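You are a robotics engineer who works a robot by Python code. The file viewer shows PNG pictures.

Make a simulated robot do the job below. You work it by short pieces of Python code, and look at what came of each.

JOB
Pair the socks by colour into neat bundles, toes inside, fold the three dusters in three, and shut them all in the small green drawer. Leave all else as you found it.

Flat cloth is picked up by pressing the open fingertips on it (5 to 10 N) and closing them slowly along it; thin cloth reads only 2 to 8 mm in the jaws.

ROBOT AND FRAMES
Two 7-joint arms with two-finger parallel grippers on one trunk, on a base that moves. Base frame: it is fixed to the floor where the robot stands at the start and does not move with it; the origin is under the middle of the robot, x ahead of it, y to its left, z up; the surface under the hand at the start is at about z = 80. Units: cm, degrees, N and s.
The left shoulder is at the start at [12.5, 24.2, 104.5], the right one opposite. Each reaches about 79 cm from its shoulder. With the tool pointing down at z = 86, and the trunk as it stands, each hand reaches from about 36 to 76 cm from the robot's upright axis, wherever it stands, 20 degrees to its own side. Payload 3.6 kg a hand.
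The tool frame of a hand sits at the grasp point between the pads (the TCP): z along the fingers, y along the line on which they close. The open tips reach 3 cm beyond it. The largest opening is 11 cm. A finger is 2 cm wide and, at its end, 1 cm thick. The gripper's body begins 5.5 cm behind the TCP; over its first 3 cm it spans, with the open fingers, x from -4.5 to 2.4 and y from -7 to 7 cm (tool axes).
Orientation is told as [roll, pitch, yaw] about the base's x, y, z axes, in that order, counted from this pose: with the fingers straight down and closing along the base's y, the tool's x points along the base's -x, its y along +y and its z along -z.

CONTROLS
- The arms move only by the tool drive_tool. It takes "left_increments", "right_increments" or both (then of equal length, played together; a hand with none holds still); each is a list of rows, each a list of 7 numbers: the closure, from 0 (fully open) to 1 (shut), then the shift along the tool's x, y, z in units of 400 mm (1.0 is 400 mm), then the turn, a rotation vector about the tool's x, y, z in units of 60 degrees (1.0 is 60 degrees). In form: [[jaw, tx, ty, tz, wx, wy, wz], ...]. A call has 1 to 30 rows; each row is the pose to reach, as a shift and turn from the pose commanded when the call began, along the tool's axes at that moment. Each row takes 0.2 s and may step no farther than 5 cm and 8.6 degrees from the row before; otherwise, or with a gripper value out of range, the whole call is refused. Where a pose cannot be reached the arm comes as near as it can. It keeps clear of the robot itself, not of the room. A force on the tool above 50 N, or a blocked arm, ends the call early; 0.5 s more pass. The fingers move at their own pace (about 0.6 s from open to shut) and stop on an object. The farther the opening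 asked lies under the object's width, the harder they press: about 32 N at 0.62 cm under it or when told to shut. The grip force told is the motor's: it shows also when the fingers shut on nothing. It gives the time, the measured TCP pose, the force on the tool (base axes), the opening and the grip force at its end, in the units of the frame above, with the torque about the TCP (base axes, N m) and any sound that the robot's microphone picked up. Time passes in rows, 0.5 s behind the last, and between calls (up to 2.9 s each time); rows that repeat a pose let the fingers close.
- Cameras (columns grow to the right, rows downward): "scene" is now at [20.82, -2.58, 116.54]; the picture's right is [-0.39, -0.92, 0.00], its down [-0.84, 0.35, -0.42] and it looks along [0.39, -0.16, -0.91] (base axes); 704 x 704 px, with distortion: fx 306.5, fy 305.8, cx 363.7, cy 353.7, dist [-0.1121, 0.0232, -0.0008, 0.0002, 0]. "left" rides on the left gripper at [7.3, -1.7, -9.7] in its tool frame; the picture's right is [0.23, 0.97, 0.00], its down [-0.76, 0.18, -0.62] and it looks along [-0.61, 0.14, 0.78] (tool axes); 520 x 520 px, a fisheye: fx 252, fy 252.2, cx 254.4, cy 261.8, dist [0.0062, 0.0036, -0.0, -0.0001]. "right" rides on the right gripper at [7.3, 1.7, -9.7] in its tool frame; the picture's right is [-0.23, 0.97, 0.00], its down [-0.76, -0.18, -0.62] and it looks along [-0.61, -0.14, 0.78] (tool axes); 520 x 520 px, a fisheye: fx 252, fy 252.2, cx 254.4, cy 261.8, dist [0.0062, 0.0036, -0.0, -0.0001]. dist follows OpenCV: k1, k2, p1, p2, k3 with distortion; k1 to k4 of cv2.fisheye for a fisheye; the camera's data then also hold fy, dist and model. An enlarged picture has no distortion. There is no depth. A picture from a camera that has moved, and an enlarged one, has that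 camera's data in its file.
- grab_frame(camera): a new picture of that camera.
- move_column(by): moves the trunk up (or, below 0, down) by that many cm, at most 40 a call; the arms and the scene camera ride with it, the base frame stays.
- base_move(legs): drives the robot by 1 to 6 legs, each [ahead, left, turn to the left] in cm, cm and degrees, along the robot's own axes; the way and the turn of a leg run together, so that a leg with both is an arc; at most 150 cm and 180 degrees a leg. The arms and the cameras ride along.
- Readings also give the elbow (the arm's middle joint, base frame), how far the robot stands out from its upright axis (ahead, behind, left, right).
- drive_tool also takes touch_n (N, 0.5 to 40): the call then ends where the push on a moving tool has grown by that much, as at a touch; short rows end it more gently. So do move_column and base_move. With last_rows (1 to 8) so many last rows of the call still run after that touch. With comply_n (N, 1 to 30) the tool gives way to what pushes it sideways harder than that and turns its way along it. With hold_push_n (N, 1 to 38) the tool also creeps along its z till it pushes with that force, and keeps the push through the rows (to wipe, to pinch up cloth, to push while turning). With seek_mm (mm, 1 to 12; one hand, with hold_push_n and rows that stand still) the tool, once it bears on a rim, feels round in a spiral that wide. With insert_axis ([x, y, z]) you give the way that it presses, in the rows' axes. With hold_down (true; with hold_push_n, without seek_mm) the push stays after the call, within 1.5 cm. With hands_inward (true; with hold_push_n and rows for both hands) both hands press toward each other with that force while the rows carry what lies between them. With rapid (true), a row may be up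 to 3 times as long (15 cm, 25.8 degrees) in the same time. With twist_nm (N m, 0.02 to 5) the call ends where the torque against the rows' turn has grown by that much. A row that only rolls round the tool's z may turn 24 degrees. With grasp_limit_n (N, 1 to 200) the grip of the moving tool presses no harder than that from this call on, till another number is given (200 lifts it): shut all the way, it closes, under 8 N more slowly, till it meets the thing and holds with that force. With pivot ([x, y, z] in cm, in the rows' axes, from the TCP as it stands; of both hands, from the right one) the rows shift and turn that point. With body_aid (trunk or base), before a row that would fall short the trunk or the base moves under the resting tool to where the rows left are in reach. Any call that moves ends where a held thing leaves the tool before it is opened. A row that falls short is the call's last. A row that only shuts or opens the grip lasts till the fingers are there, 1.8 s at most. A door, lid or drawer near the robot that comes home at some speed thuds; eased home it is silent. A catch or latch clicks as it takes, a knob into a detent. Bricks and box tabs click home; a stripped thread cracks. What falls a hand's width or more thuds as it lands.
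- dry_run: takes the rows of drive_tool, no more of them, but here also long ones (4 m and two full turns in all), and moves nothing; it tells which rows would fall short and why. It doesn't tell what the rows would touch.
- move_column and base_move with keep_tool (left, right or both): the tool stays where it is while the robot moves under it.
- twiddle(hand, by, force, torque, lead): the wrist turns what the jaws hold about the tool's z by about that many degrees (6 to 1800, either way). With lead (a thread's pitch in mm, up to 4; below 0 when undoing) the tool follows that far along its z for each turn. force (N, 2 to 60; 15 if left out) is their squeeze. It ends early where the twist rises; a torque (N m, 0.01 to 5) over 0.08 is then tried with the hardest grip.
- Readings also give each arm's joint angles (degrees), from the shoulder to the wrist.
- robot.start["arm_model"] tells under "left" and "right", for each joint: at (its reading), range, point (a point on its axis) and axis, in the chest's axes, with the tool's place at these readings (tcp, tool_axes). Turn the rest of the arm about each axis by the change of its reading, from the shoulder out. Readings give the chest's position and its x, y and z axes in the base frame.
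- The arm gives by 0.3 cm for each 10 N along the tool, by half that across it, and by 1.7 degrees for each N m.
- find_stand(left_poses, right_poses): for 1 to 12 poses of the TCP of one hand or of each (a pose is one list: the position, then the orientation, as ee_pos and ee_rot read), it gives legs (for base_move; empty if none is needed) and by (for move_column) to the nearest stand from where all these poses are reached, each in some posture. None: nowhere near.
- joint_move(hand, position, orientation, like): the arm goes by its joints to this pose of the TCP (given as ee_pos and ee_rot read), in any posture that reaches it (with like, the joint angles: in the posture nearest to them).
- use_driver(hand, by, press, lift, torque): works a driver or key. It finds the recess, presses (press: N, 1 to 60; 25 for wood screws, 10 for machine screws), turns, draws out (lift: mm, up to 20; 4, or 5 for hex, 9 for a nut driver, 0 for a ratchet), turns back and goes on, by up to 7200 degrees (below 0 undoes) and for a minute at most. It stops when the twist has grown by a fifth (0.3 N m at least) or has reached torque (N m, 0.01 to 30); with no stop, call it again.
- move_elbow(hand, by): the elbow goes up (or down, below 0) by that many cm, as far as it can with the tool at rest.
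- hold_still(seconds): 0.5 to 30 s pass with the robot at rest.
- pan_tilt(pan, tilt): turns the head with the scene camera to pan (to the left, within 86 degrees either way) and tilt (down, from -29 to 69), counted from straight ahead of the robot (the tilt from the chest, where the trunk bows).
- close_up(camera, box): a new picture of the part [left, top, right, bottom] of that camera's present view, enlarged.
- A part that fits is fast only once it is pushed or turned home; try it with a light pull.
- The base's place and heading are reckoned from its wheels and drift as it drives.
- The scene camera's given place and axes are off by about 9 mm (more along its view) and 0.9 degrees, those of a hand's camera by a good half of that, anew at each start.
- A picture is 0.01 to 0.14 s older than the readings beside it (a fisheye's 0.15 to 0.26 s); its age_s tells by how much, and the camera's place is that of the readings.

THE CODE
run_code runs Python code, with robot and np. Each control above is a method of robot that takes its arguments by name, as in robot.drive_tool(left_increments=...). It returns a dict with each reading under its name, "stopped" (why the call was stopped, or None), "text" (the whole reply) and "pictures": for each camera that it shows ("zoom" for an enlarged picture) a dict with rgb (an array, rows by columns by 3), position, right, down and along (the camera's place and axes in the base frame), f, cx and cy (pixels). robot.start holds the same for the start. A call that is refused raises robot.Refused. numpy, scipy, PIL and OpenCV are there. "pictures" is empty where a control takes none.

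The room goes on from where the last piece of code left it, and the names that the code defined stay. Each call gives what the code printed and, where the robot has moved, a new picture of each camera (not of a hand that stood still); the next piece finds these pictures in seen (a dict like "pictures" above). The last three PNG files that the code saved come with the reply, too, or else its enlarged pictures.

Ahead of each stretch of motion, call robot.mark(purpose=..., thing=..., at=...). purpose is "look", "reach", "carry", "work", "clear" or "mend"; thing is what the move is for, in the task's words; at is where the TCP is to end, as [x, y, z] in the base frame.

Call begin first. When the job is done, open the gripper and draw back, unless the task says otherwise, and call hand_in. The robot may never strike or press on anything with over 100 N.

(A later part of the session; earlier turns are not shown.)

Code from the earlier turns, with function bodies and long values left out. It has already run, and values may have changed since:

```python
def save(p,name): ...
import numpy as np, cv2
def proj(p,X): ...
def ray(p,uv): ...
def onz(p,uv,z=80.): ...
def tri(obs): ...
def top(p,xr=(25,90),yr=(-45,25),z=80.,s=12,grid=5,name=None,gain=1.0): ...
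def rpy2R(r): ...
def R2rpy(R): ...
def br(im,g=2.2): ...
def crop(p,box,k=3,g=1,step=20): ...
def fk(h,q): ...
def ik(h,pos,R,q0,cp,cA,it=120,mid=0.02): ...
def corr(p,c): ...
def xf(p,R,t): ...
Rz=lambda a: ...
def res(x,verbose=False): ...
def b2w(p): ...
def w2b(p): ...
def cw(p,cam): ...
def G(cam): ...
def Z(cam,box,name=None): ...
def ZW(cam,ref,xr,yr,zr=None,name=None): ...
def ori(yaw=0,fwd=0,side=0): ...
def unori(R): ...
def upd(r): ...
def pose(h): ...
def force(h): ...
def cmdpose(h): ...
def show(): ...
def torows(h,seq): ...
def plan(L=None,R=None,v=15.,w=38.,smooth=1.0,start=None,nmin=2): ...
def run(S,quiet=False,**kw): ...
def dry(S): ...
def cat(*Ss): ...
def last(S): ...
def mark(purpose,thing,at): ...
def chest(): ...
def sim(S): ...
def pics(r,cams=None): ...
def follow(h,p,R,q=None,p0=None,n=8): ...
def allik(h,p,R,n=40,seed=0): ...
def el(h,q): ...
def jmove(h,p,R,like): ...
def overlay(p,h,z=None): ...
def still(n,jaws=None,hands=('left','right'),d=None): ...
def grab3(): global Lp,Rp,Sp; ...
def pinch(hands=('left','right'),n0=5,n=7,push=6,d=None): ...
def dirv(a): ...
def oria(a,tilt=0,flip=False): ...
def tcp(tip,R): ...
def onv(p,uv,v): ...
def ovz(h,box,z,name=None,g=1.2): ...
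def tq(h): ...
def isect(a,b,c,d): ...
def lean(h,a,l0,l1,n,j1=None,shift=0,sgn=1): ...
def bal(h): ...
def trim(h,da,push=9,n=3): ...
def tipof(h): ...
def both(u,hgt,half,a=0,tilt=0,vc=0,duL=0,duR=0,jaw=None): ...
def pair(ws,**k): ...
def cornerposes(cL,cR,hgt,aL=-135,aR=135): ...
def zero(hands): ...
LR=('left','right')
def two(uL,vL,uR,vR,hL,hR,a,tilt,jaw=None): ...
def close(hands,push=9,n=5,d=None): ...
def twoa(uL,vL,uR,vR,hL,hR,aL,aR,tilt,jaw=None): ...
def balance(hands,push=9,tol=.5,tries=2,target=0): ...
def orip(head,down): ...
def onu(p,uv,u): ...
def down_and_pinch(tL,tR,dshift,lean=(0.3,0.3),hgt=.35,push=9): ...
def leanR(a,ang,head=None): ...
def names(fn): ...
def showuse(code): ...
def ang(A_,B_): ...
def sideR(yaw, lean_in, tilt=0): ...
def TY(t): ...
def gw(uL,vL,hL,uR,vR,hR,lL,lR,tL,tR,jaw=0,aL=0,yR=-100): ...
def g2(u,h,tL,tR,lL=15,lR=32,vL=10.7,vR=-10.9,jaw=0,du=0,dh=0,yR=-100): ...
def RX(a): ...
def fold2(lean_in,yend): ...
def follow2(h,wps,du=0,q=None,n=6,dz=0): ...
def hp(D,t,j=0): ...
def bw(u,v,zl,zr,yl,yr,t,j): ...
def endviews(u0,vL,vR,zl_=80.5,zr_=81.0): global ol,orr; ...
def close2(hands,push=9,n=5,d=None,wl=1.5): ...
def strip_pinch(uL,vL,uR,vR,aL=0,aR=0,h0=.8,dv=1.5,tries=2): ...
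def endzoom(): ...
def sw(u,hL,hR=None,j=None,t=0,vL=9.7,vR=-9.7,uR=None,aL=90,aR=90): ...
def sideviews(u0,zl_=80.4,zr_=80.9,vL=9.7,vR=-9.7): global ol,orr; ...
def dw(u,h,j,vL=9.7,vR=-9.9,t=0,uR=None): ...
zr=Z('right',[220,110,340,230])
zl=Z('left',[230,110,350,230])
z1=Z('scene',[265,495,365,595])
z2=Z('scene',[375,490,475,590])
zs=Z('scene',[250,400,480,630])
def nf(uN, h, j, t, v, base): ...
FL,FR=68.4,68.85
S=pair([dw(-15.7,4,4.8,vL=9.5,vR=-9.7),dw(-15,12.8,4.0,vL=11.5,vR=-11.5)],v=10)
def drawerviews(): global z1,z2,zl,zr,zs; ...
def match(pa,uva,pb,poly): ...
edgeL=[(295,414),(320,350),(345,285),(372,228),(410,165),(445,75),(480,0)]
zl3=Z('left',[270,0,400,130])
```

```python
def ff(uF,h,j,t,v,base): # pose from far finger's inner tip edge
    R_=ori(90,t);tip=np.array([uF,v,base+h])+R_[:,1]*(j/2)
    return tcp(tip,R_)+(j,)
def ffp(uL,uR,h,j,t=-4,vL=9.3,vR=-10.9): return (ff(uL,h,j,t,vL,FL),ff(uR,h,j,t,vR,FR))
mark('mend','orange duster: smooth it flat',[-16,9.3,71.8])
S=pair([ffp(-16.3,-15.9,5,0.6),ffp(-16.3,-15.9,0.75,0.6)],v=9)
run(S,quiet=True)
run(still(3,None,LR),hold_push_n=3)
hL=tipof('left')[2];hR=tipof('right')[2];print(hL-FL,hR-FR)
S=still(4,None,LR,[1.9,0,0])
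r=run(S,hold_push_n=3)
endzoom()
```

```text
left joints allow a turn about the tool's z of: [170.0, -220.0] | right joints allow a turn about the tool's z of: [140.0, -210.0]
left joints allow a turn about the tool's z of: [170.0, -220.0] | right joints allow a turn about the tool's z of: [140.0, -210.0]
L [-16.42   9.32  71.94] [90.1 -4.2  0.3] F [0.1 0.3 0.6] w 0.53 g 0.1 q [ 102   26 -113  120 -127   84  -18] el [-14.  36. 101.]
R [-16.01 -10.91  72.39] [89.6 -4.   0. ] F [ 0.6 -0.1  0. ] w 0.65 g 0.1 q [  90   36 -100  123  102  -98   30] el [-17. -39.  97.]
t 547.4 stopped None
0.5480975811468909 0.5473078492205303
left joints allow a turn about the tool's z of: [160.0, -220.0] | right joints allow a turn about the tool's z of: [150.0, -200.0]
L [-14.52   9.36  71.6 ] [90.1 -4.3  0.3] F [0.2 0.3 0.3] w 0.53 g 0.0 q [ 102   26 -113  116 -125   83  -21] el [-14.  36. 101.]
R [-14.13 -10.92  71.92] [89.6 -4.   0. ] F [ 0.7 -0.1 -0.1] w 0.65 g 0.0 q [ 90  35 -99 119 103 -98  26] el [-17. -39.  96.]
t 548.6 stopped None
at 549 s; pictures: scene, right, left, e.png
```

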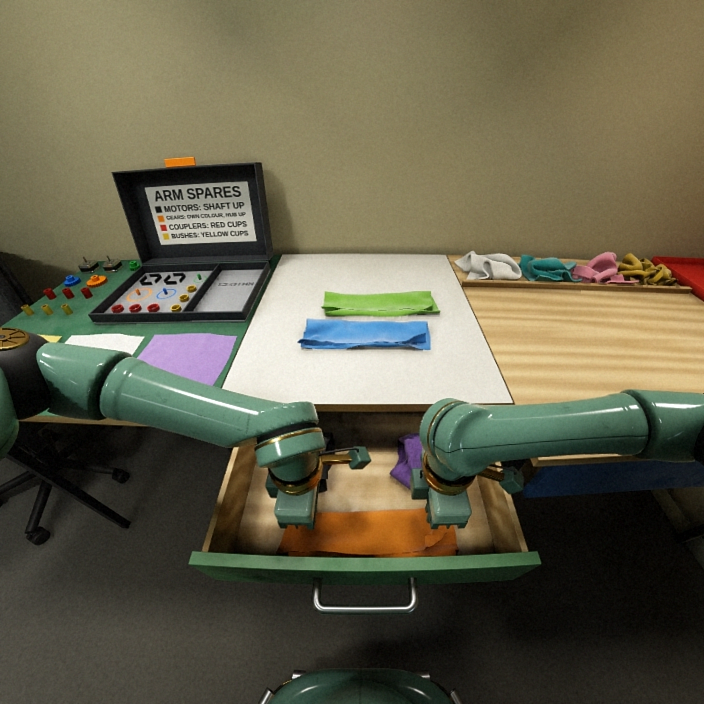

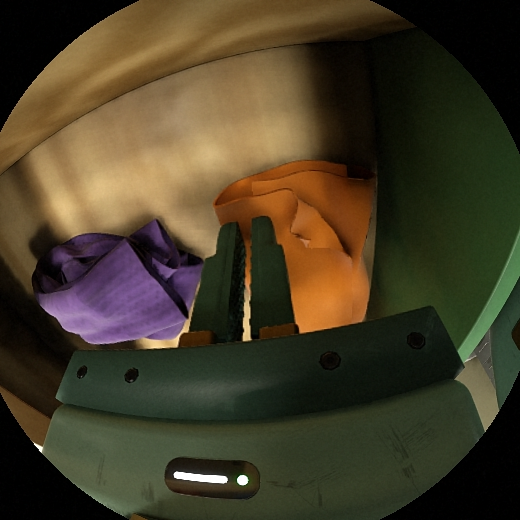

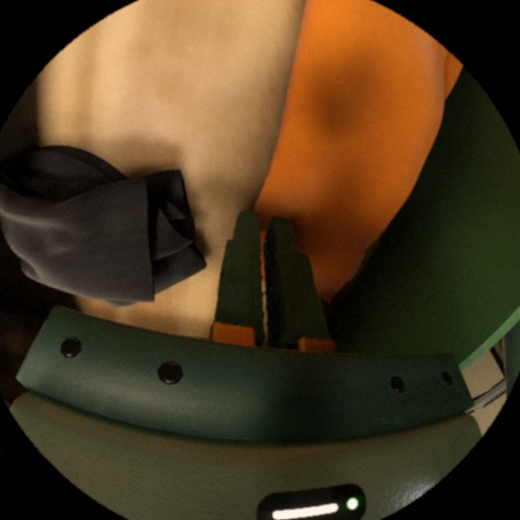

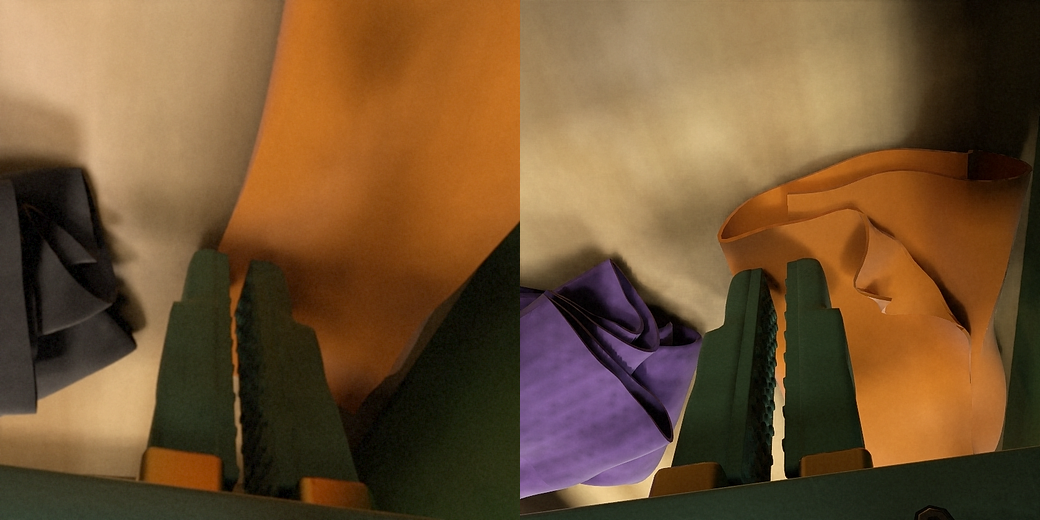

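```python
S=still(3,None,LR,[0,0,-.35])
r=run(S,hold_push_n=5)
print(tipof('left')[2],tipof('right')[2])
if min(force('left')[2],force('right')[2])>2:
    r=run(still(3,None,LR,[1.3,0,0]),hold_push_n=4)
endzoom()
```

```text
left joints allow a turn about the tool's z of: [160.0, -220.0] | right joints allow a turn about the tool's z of: [150.0, -200.0]
L [-14.59   9.34  71.21] [90.1 -4.3  0.3] F [-0.8  1.8 11.6] w 0.53 g 0.5 q [ 102   26 -113  116 -125   82  -21] el [-14.  36. 101.]
R [-14.19 -10.9   71.71] [89.6 -4.   0. ] F [ 0.3 -1.5  8.5] w 0.62 g 0.0 q [ 90  35 -99 119 102 -98  26] el [-17. -39.  96.]
t 549.5 stopped None
68.21848560692588 68.71730784922052
left joints allow a turn about the tool's z of: [160.0, -220.0] | right joints allow a turn about the tool's z of: [150.0, -200.0]
L [-13.36   9.33  71.25] [89.9 -4.4  0.3] F [-1.3  0.   4.6] w 0.55 g 0.1 q [ 102   26 -113  114 -124   82  -24] el [-14.  36. 101.]
R [-12.91 -10.89  71.74] [89.6 -4.1  0. ] F [-0.7 -0.6  4.1] w 0.65 g 0.1 q [ 90  34 -98 116 103 -97  24] el [-17. -39.  96.]
t 550.6 stopped None
at 551 s; pictures: scene, right, left, e.png
```

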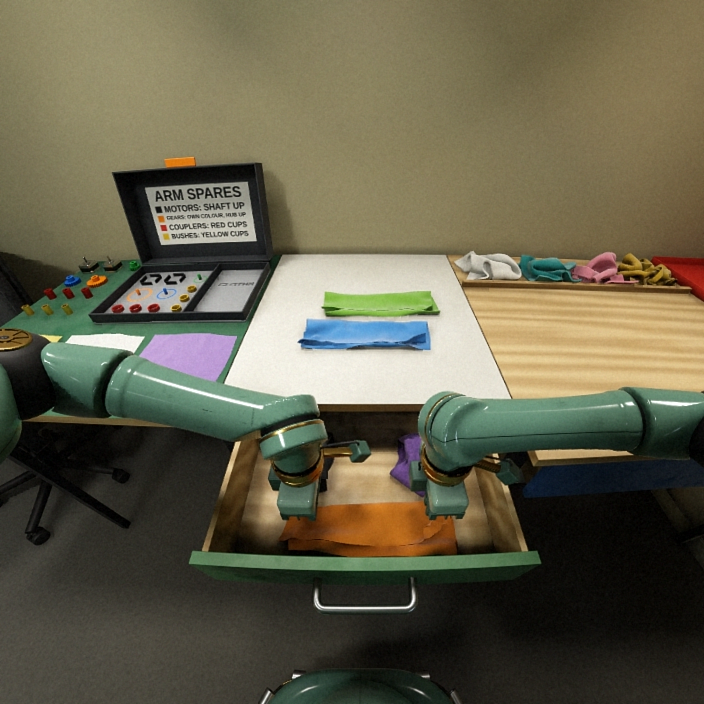

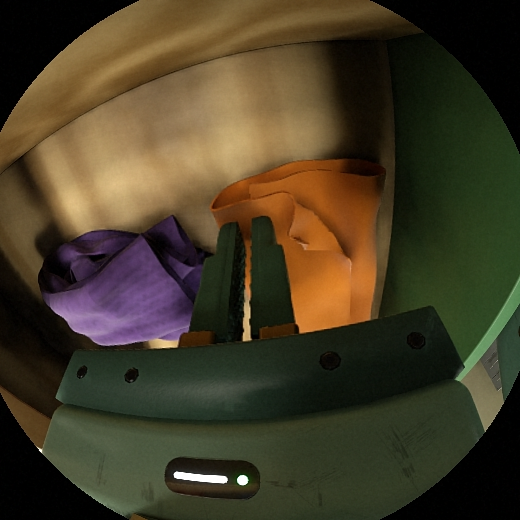

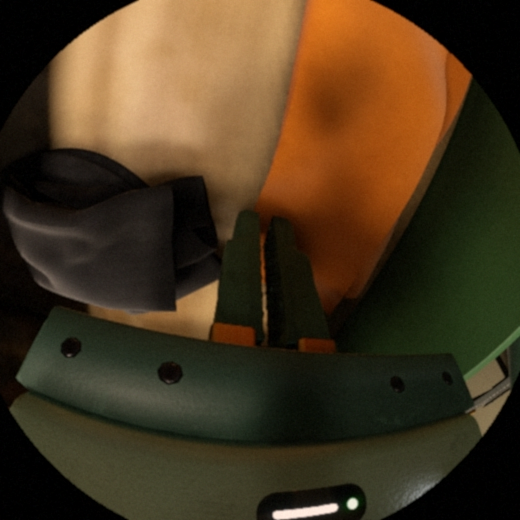

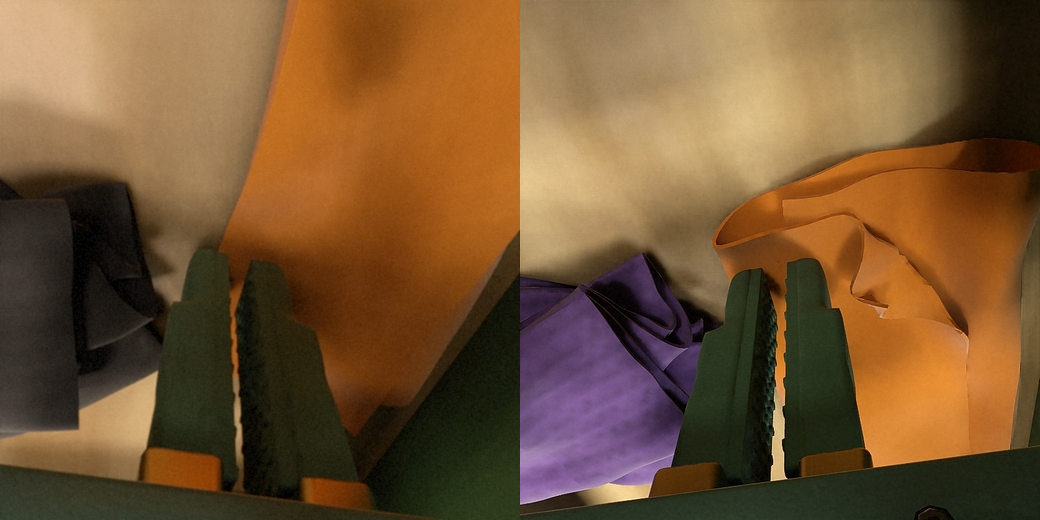

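```python
FL,FR=68.2,68.68
S0=pair([ffp(-13.3,-12.8,0.42,0.6),ffp(-15.0,-14.7,0.42,0.6)],v=3,smooth=0.2)
S1=pair([ffp(-15.0,-14.7,-0.1,0.6)],v=1.5,start=last(S0))
r=run(cat(S0,S1));endzoom()
S2=pair([ffp(-15.0,-14.7,-0.08,5.9,t=-4)],v=2.4,nmin=6)
r=run(S2)
l_=Z('left',[150,110,390,350]);r_=Z('right',[130,110,370,350]);save(np.hstack([br(l_['rgb'],1.3),br(r_['rgb'],1.1)]),'e2.png')
```

```text
left joints allow a turn about the tool's z of: [170.0, -220.0] | right joints allow a turn about the tool's z of: [150.0, -200.0]
L [-15.     9.29  71.35] [89.9 -3.9 -0.2] F [0.5 0.2 5.1] w 0.53 g 0.3 q [ 102   26 -113  117 -126   82  -20] el [-14.  36. 101.]
R [-14.73 -10.86  71.8 ] [90.2 -4.  -0. ] F [ 1.4 -1.4  7.5] w 0.65 g 0.3 q [ 90  35 -99 120 102 -98  27] el [-17. -39.  96.]
t 552.6 stopped None
left joints allow a turn about the tool's z of: [180.0, -220.0] | right joints allow a turn about the tool's z of: [140.0, -210.0]
L [-17.63   9.34  71.35] [90.2 -3.9  0.1] F [ 4.2 -0.3  3.9] w 5.88 g 0.0 q [ 101   26 -114  122 -129   83  -15] el [-14.  36. 101.]
R [-17.43 -10.98  71.92] [89.8 -3.7  0.3] F [0.4 1.3 5.8] w 5.95 g 0.0 q [  90   36 -100  126  100  -98   32] el [-18. -39.  96.]
t 556.8 stopped None
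at 557 s; pictures: scene, right, left, e.png, e2.png
```

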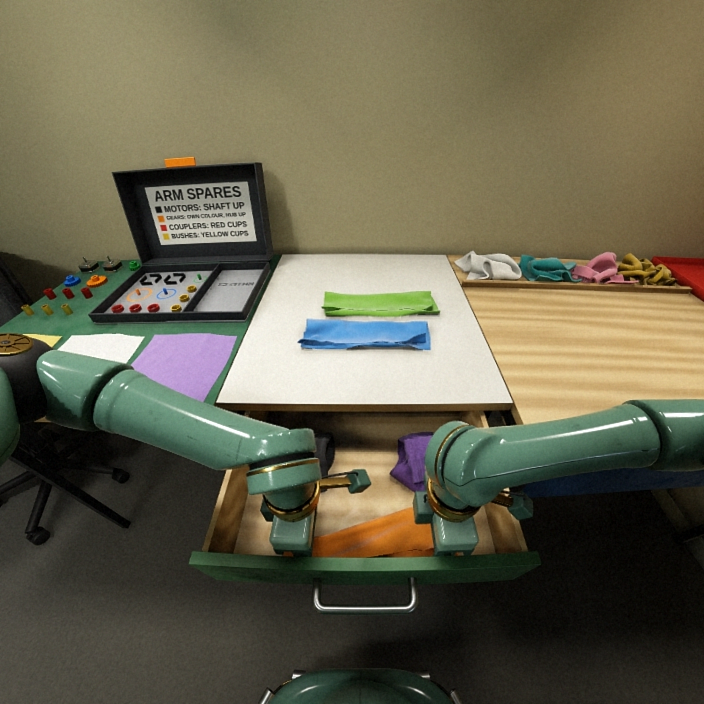

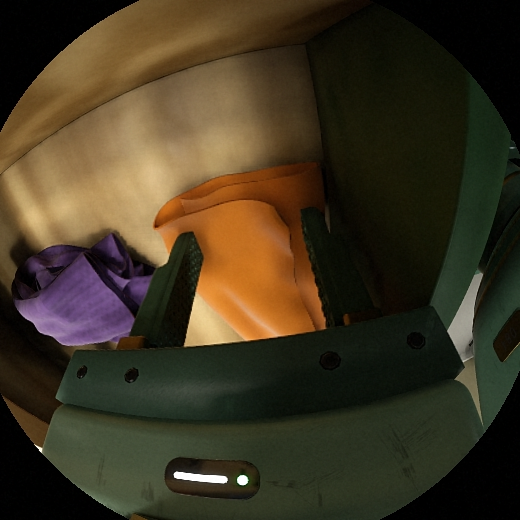

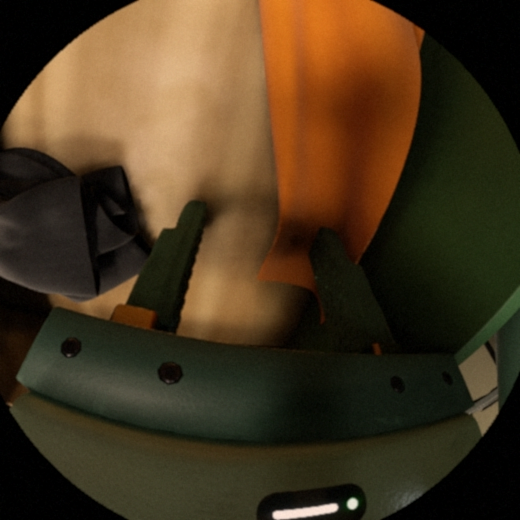

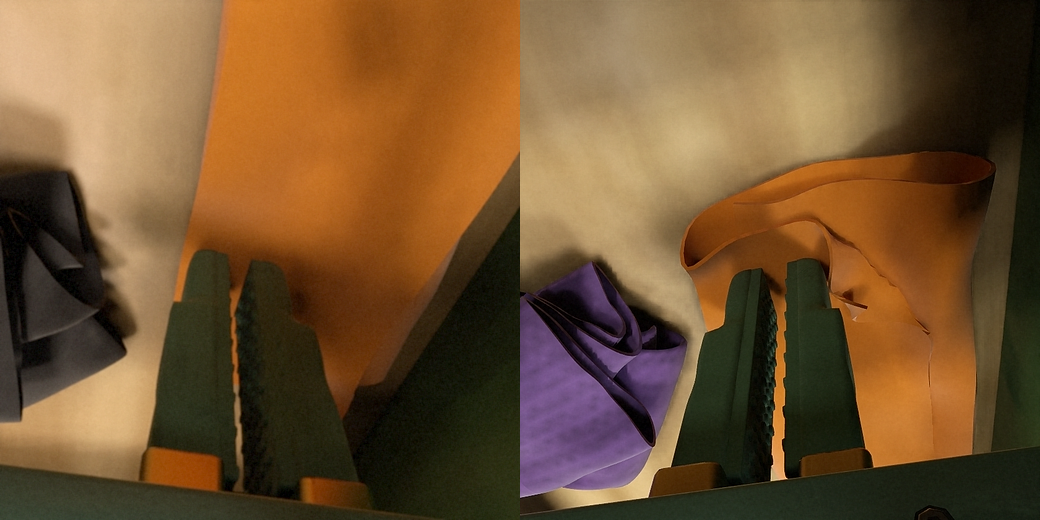

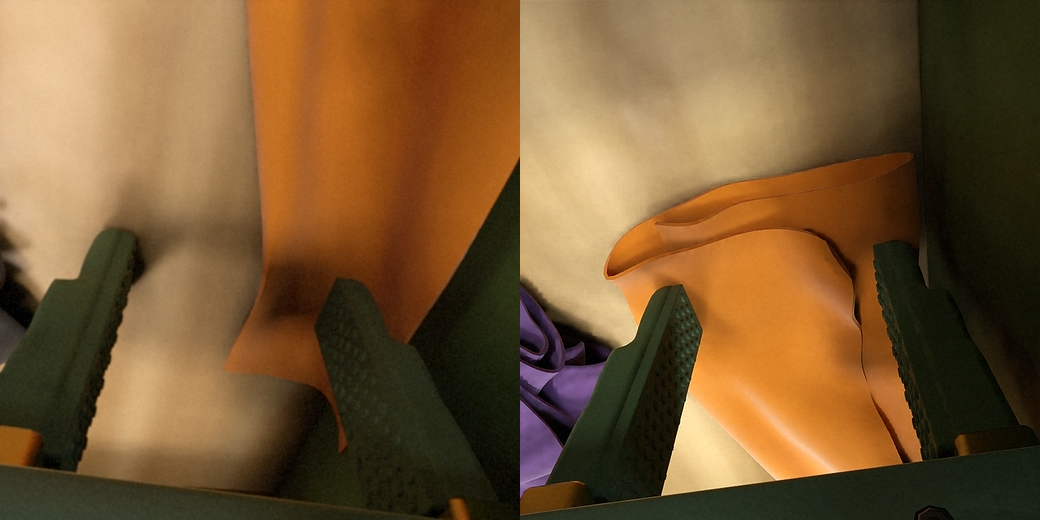

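```python
mark('mend','orange duster: draw the left end back',[-14.3,9.3,71.4])
S=plan(L=[nf(-18.9,0.3,5.6,-3,9.3,FL),nf(-17.6,0.12,4.8,0.5,9.3,FL),nf(-15.6,0.08,3.2,1.5,9.3,FL)],v=3)
r=run(S)
endzoom();zs=Z('scene',[250,400,480,630]);save(br(zs['rgb'],1.3),'zs.png')
```

```text
left joints allow a turn about the tool's z of: [180.0, -210.0]
L [-14.18   9.29  71.49] [89.8  1.3  0.2] F [-1.   0.4  4.3] w 3.38 g 1.2 q [ 103   26 -114  119 -132   83  -16] el [-14.  36. 102.]
R [-17.42 -10.95  71.93] [89.8 -3.7  0.2] F [0.  0.1 4.8] w 5.92 g 0.1 q [  90   36 -100  126  100  -98   32] el [-18. -39.  96.]
t 558.7 stopped None
at 561 s; pictures: scene, left, e.png, zs.png
```

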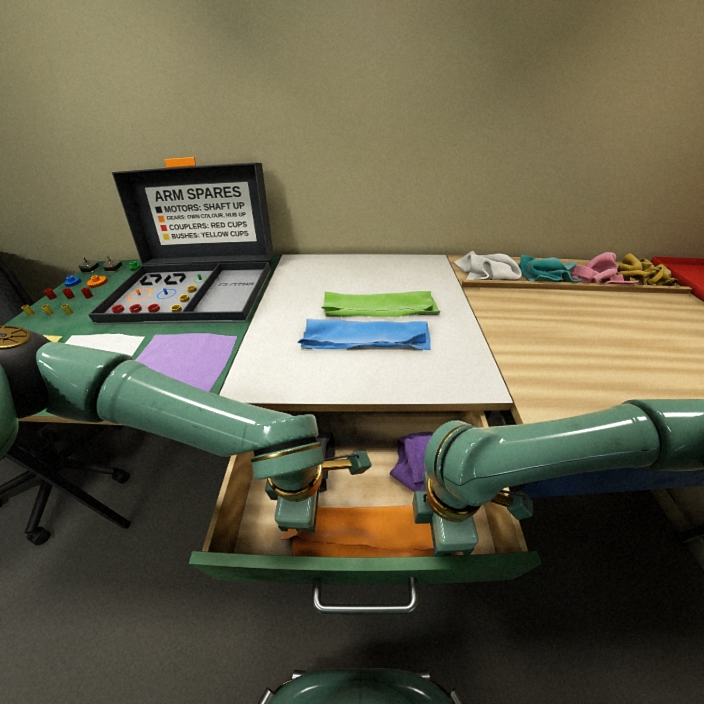

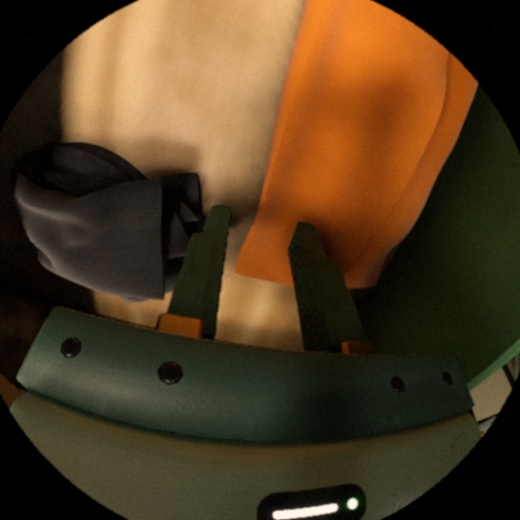

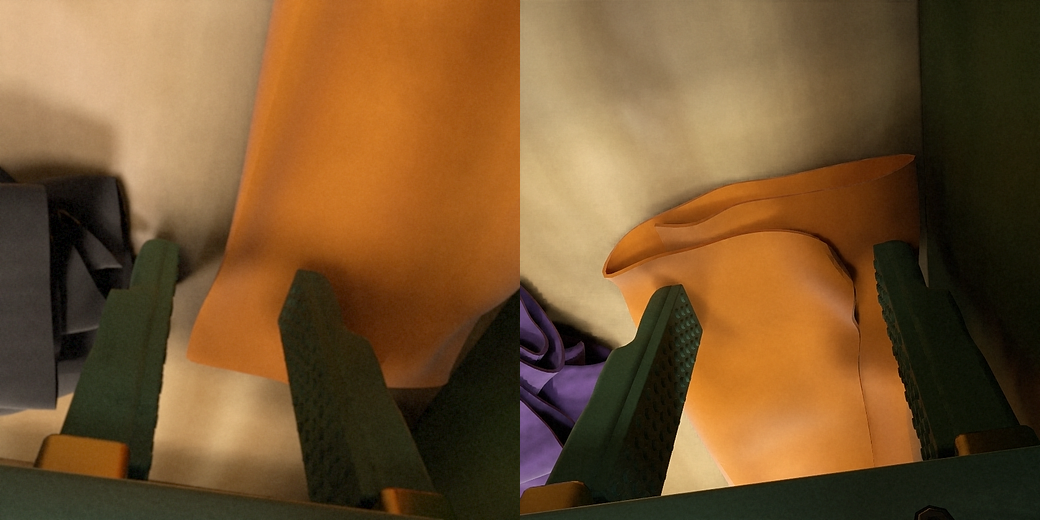

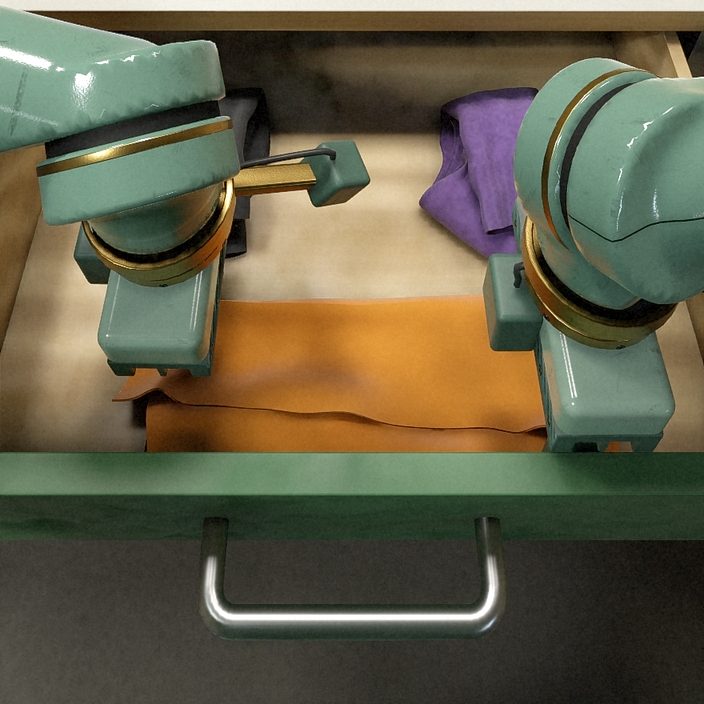

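```python
mark('clear','orange duster',[-13,10,86])
S=pair([(nf(-15.6,3,3.2,1,9.3,FL),ff(-14.7,3,5.9,-3,-10.9,FR)),dw(-14.5,9,3.0,vL=10,vR=-11,uR=-15.5),dw(-12,15.5,1.0,vL=11,vR=-11.5)],v=10)
r=run(S)
drawerviews()
```

```text
left joints allow a turn about the tool's z of: [140.0, -230.0] | right joints allow a turn about the tool's z of: [180.0, -240.0]
L [-12.    11.04  86.73] [90.1  0.3 -0.3] F [0.  0.1 0.5] w 0.9 g 0.1 q [ 121   33 -103  123 -112   95  -30] el [-16.  39. 111.]
R [-11.87 -11.51  87.13] [89.9 -0.5  0.2] F [ 0.3 -0.2 -0.7] w 1.05 g 0.0 q [ 113   37  -93  124  128 -106   30] el [-17. -40. 107.]
t 563.5 stopped None
at 563 s; pictures: scene, right, left, e.png, z1.png, top.png
```

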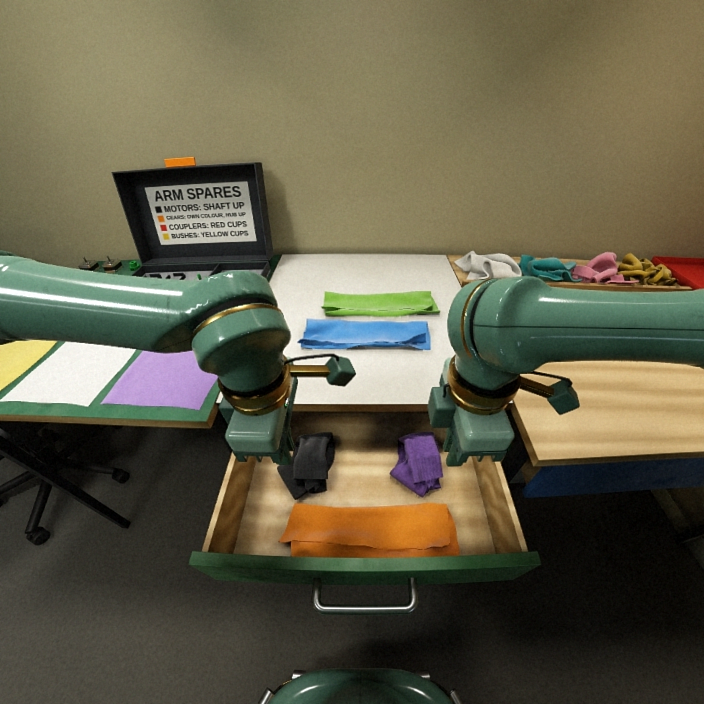

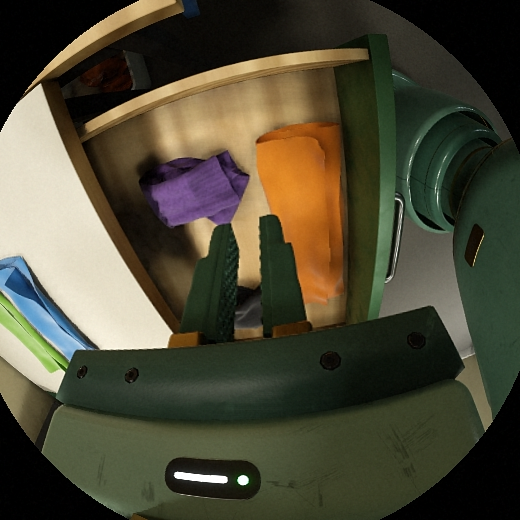

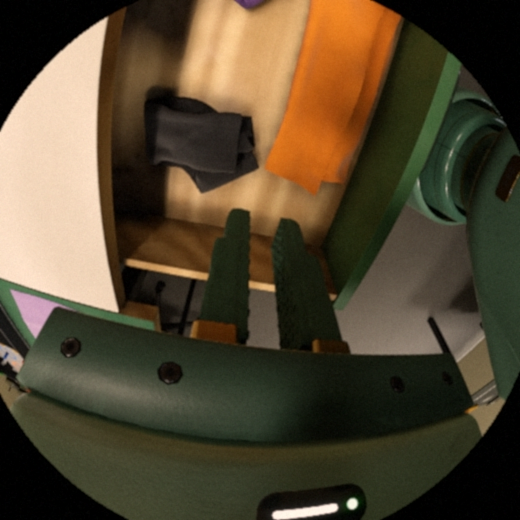

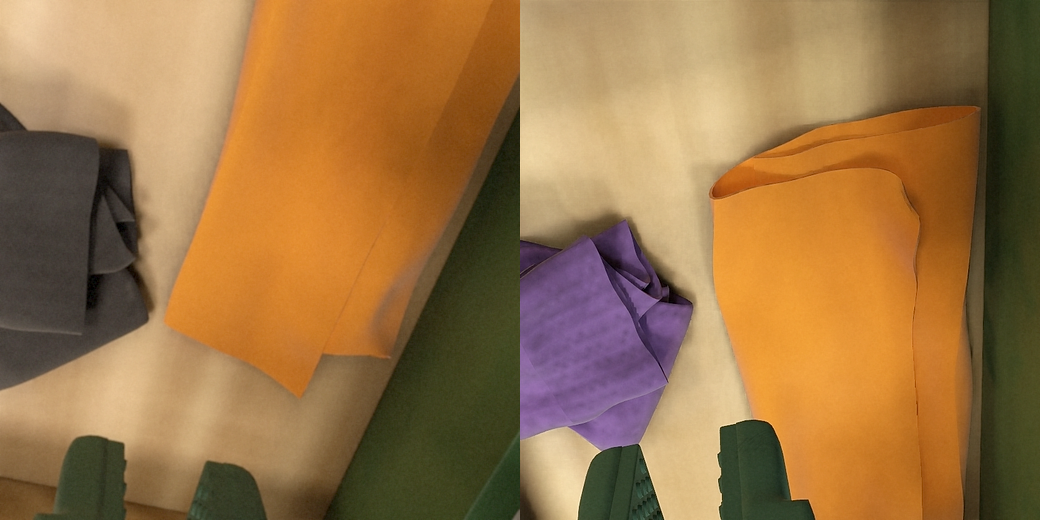

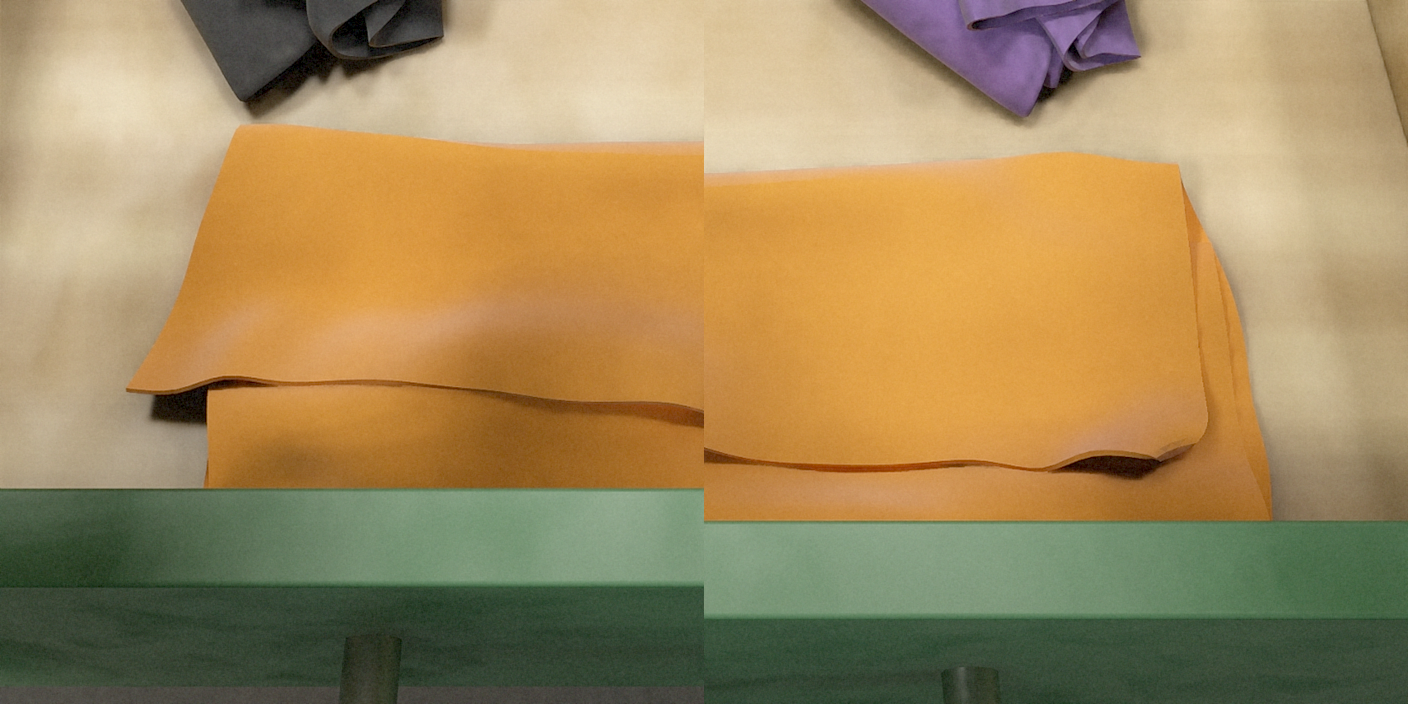

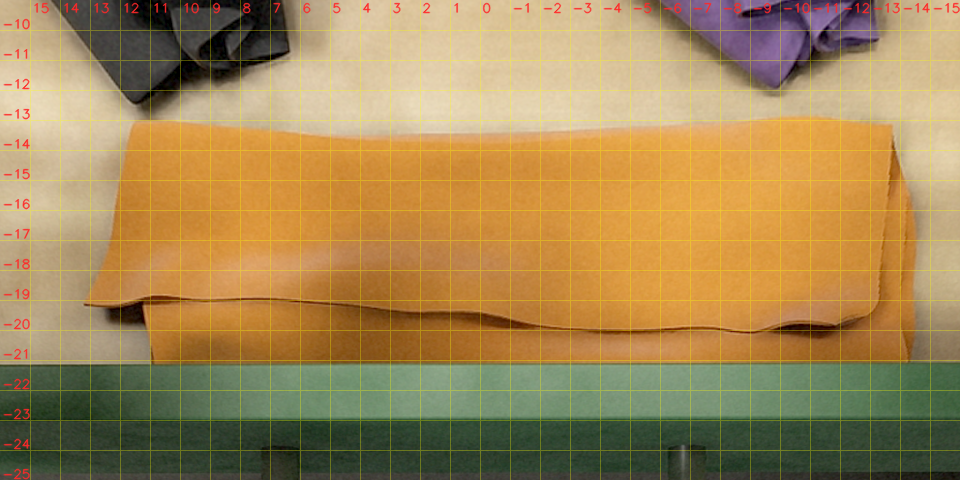

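```python
mark('mend','orange duster: even out the top flap',[-18.3,8.5,71.8])
def dw2(u,h,t,vL=8.3,vR=-10.3,j=0): return dw(u,h,j,vL=vL,vR=vR,t=t)
S0=pair([dw2(-15,5,-6),dw2(-15.6,1.6,-7)],v=12)
S1=pair([dw2(-15.9,0.52,-7),dw2(-18.3,0.52,-7)],v=3,smooth=.2,start=last(S0))
S2=pair([dw2(-18.3,3,-7),dw2(-15,11,-3,vL=9.5,vR=-10.5),dw2(-9,16.5,0,vL=10,vR=-10.5)],v=11,start=last(S1))
S=cat(S0,S1,S2);d=dry(S);print(len(S['left']))
if 'every row' in d['text']:
    r=run(S);drawerviews()
```

```text
dry 27 rows: every row is in reach
27
left joints allow a turn about the tool's z of: [140.0, -240.0] | right joints allow a turn about the tool's z of: [190.0, -230.0]
L [-9.01  9.99 87.68] [89.9 -0.1 -0.1] F [-0.   0.5  0.6] w 0.0 g 25.0 q [ 121   30 -102  115 -110   96  -36] el [-15.  38. 111.]
R [ -9.03 -10.54  88.17] [90.1  0.1  0. ] F [ 0.6 -0.2 -0.2] w 0.0 g 25.1 q [ 113   34  -92  117  129 -108   27] el [-16. -39. 107.]
t 569.2 stopped None
at 569 s; pictures: scene, right, left, e.png, z1.png, top.png
```

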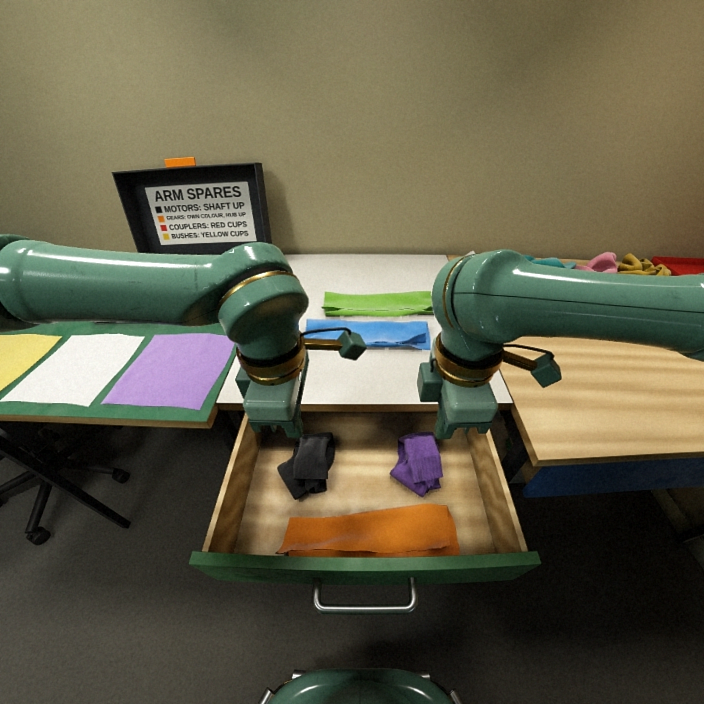

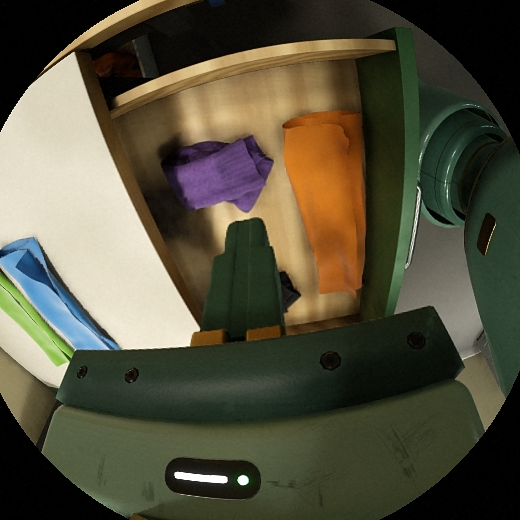

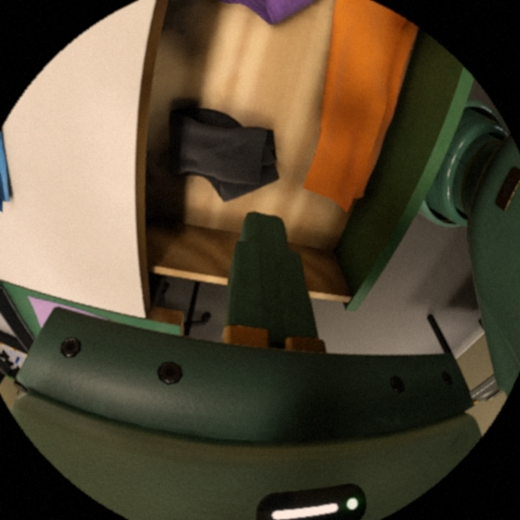

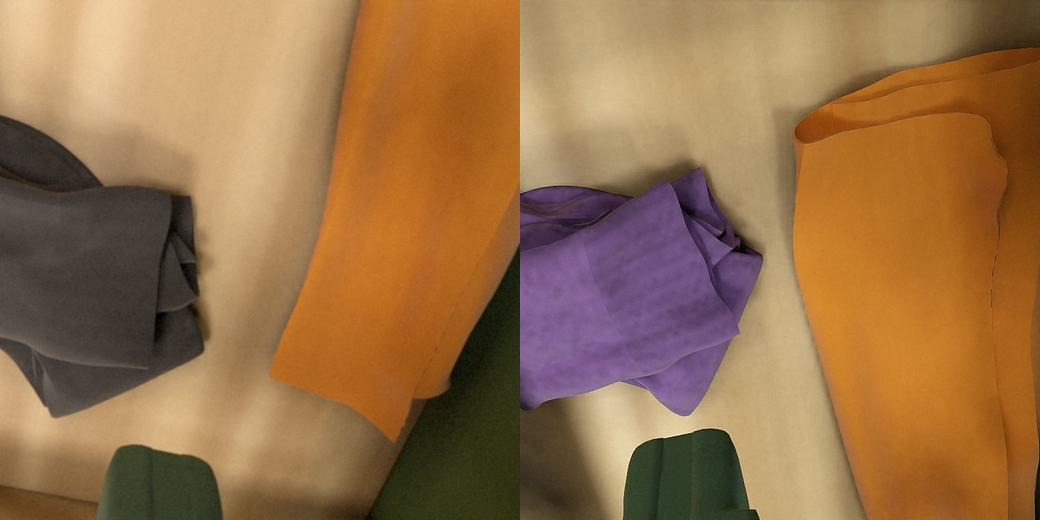

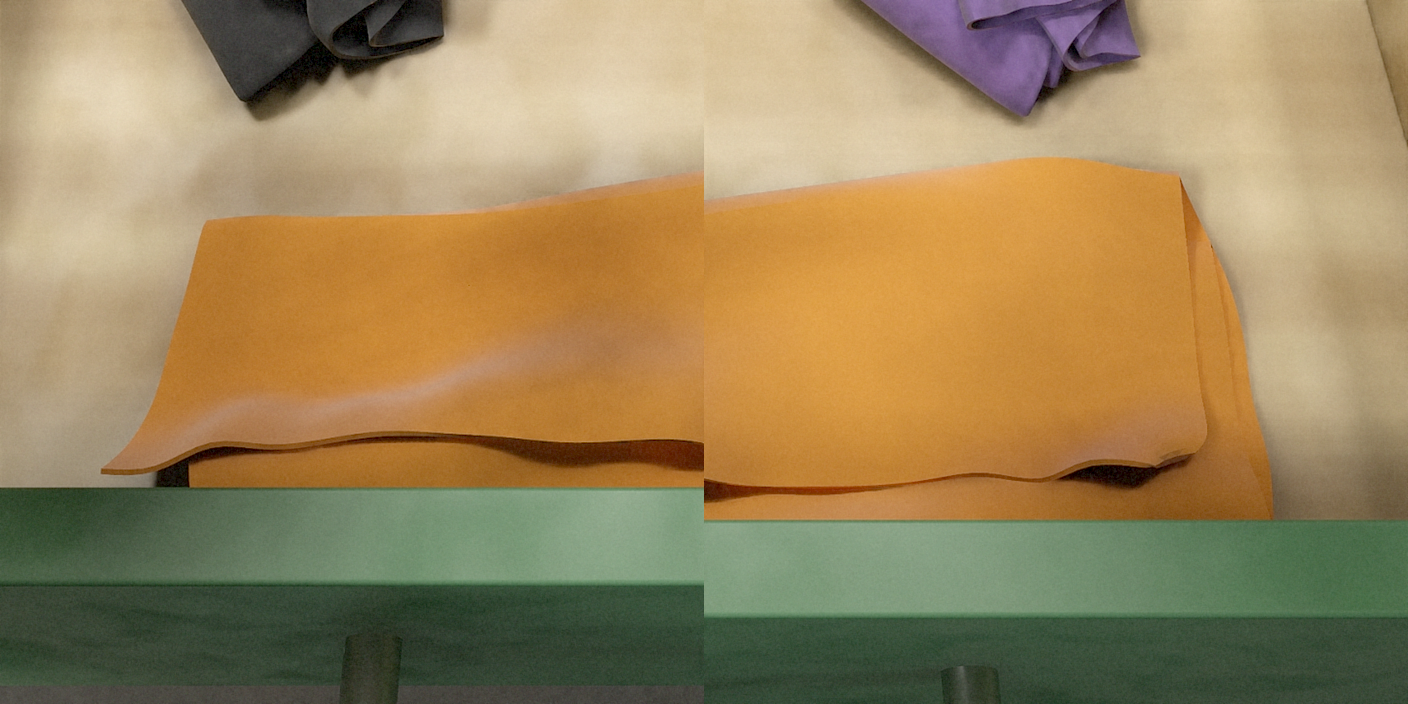

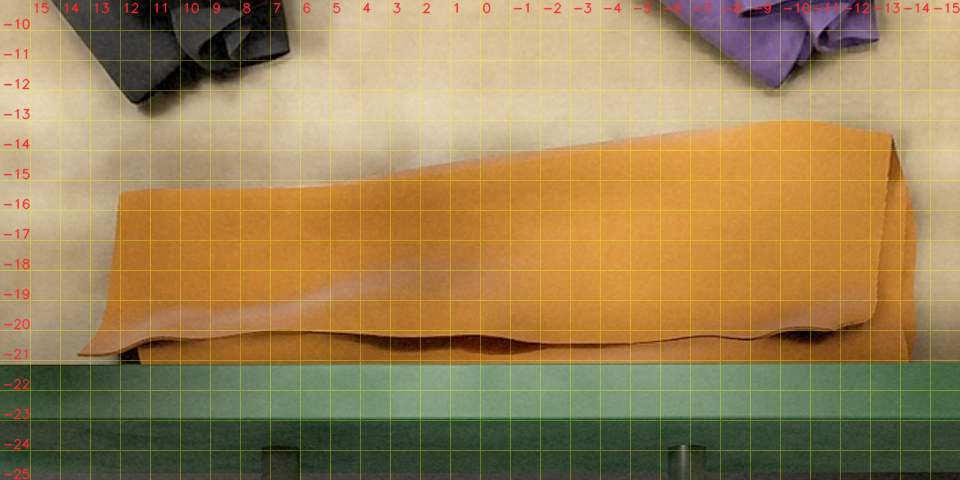

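```python
mark('mend','orange duster: slide the left end back',[-15,8.5,71.4])
def l1(u,h,t,v=8.5): return tcp([u,v,FL+h],ori(90,t))+(0,)
S0=plan(L=[l1(-15.5,8,-5),l1(-17.6,1.6,-7)],v=13)
S1=plan(L=[l1(-17.6,0.3,-7),l1(-15.1,0.25,-6)],v=3,smooth=.2,start=last(S0))
S2=plan(L=[l1(-15.1,3,-6),l1(-13,11,-3,9.5),l1(-9,16.5,0,10)],v=12,start=last(S1))
S=cat(S0,S1,S2);d=dry(S);print(len(S['left']))
if 'every row' in d['text']:
    r=run(S)
    zs=Z('scene',[250,400,480,630]);top(zs,(-25,-9),(-16,16),69.6,s=30,grid=1,name='top.png',gain=1.5)
    zl=Z('left',[260,80,410,230]);zr=Z('right',[250,170,400,320]);save(np.hstack([br(zl['rgb'],1.4),br(zr['rgb'],1.2)]),'e.png')
    zb=Z('scene',[280,270,460,450]);top(zb,(8,38),(-20,18),80.9,s=22,grid=2,name='top2.png',gain=1.2)
```

```text
dry 26 rows: every row is in reach
26
left joints allow a turn about the tool's z of: [140.0, -240.0]
L [-9.   10.   87.66] [90.  -0.1  0.2] F [0.4 0.2 0.1] w 0.0 g 24.4 q [ 121   30 -103  115 -110   96  -36] el [-15.  38. 111.]
R [ -9.03 -10.54  88.14] [90.1  0.1  0. ] F [ 0.7 -0.  -0.3] w 0.0 g 25.4 q [ 113   34  -92  117  129 -108   27] el [-16. -39. 107.]
t 574.8 stopped None
at 575 s; pictures: scene, top.png, e.png, top2.png
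```

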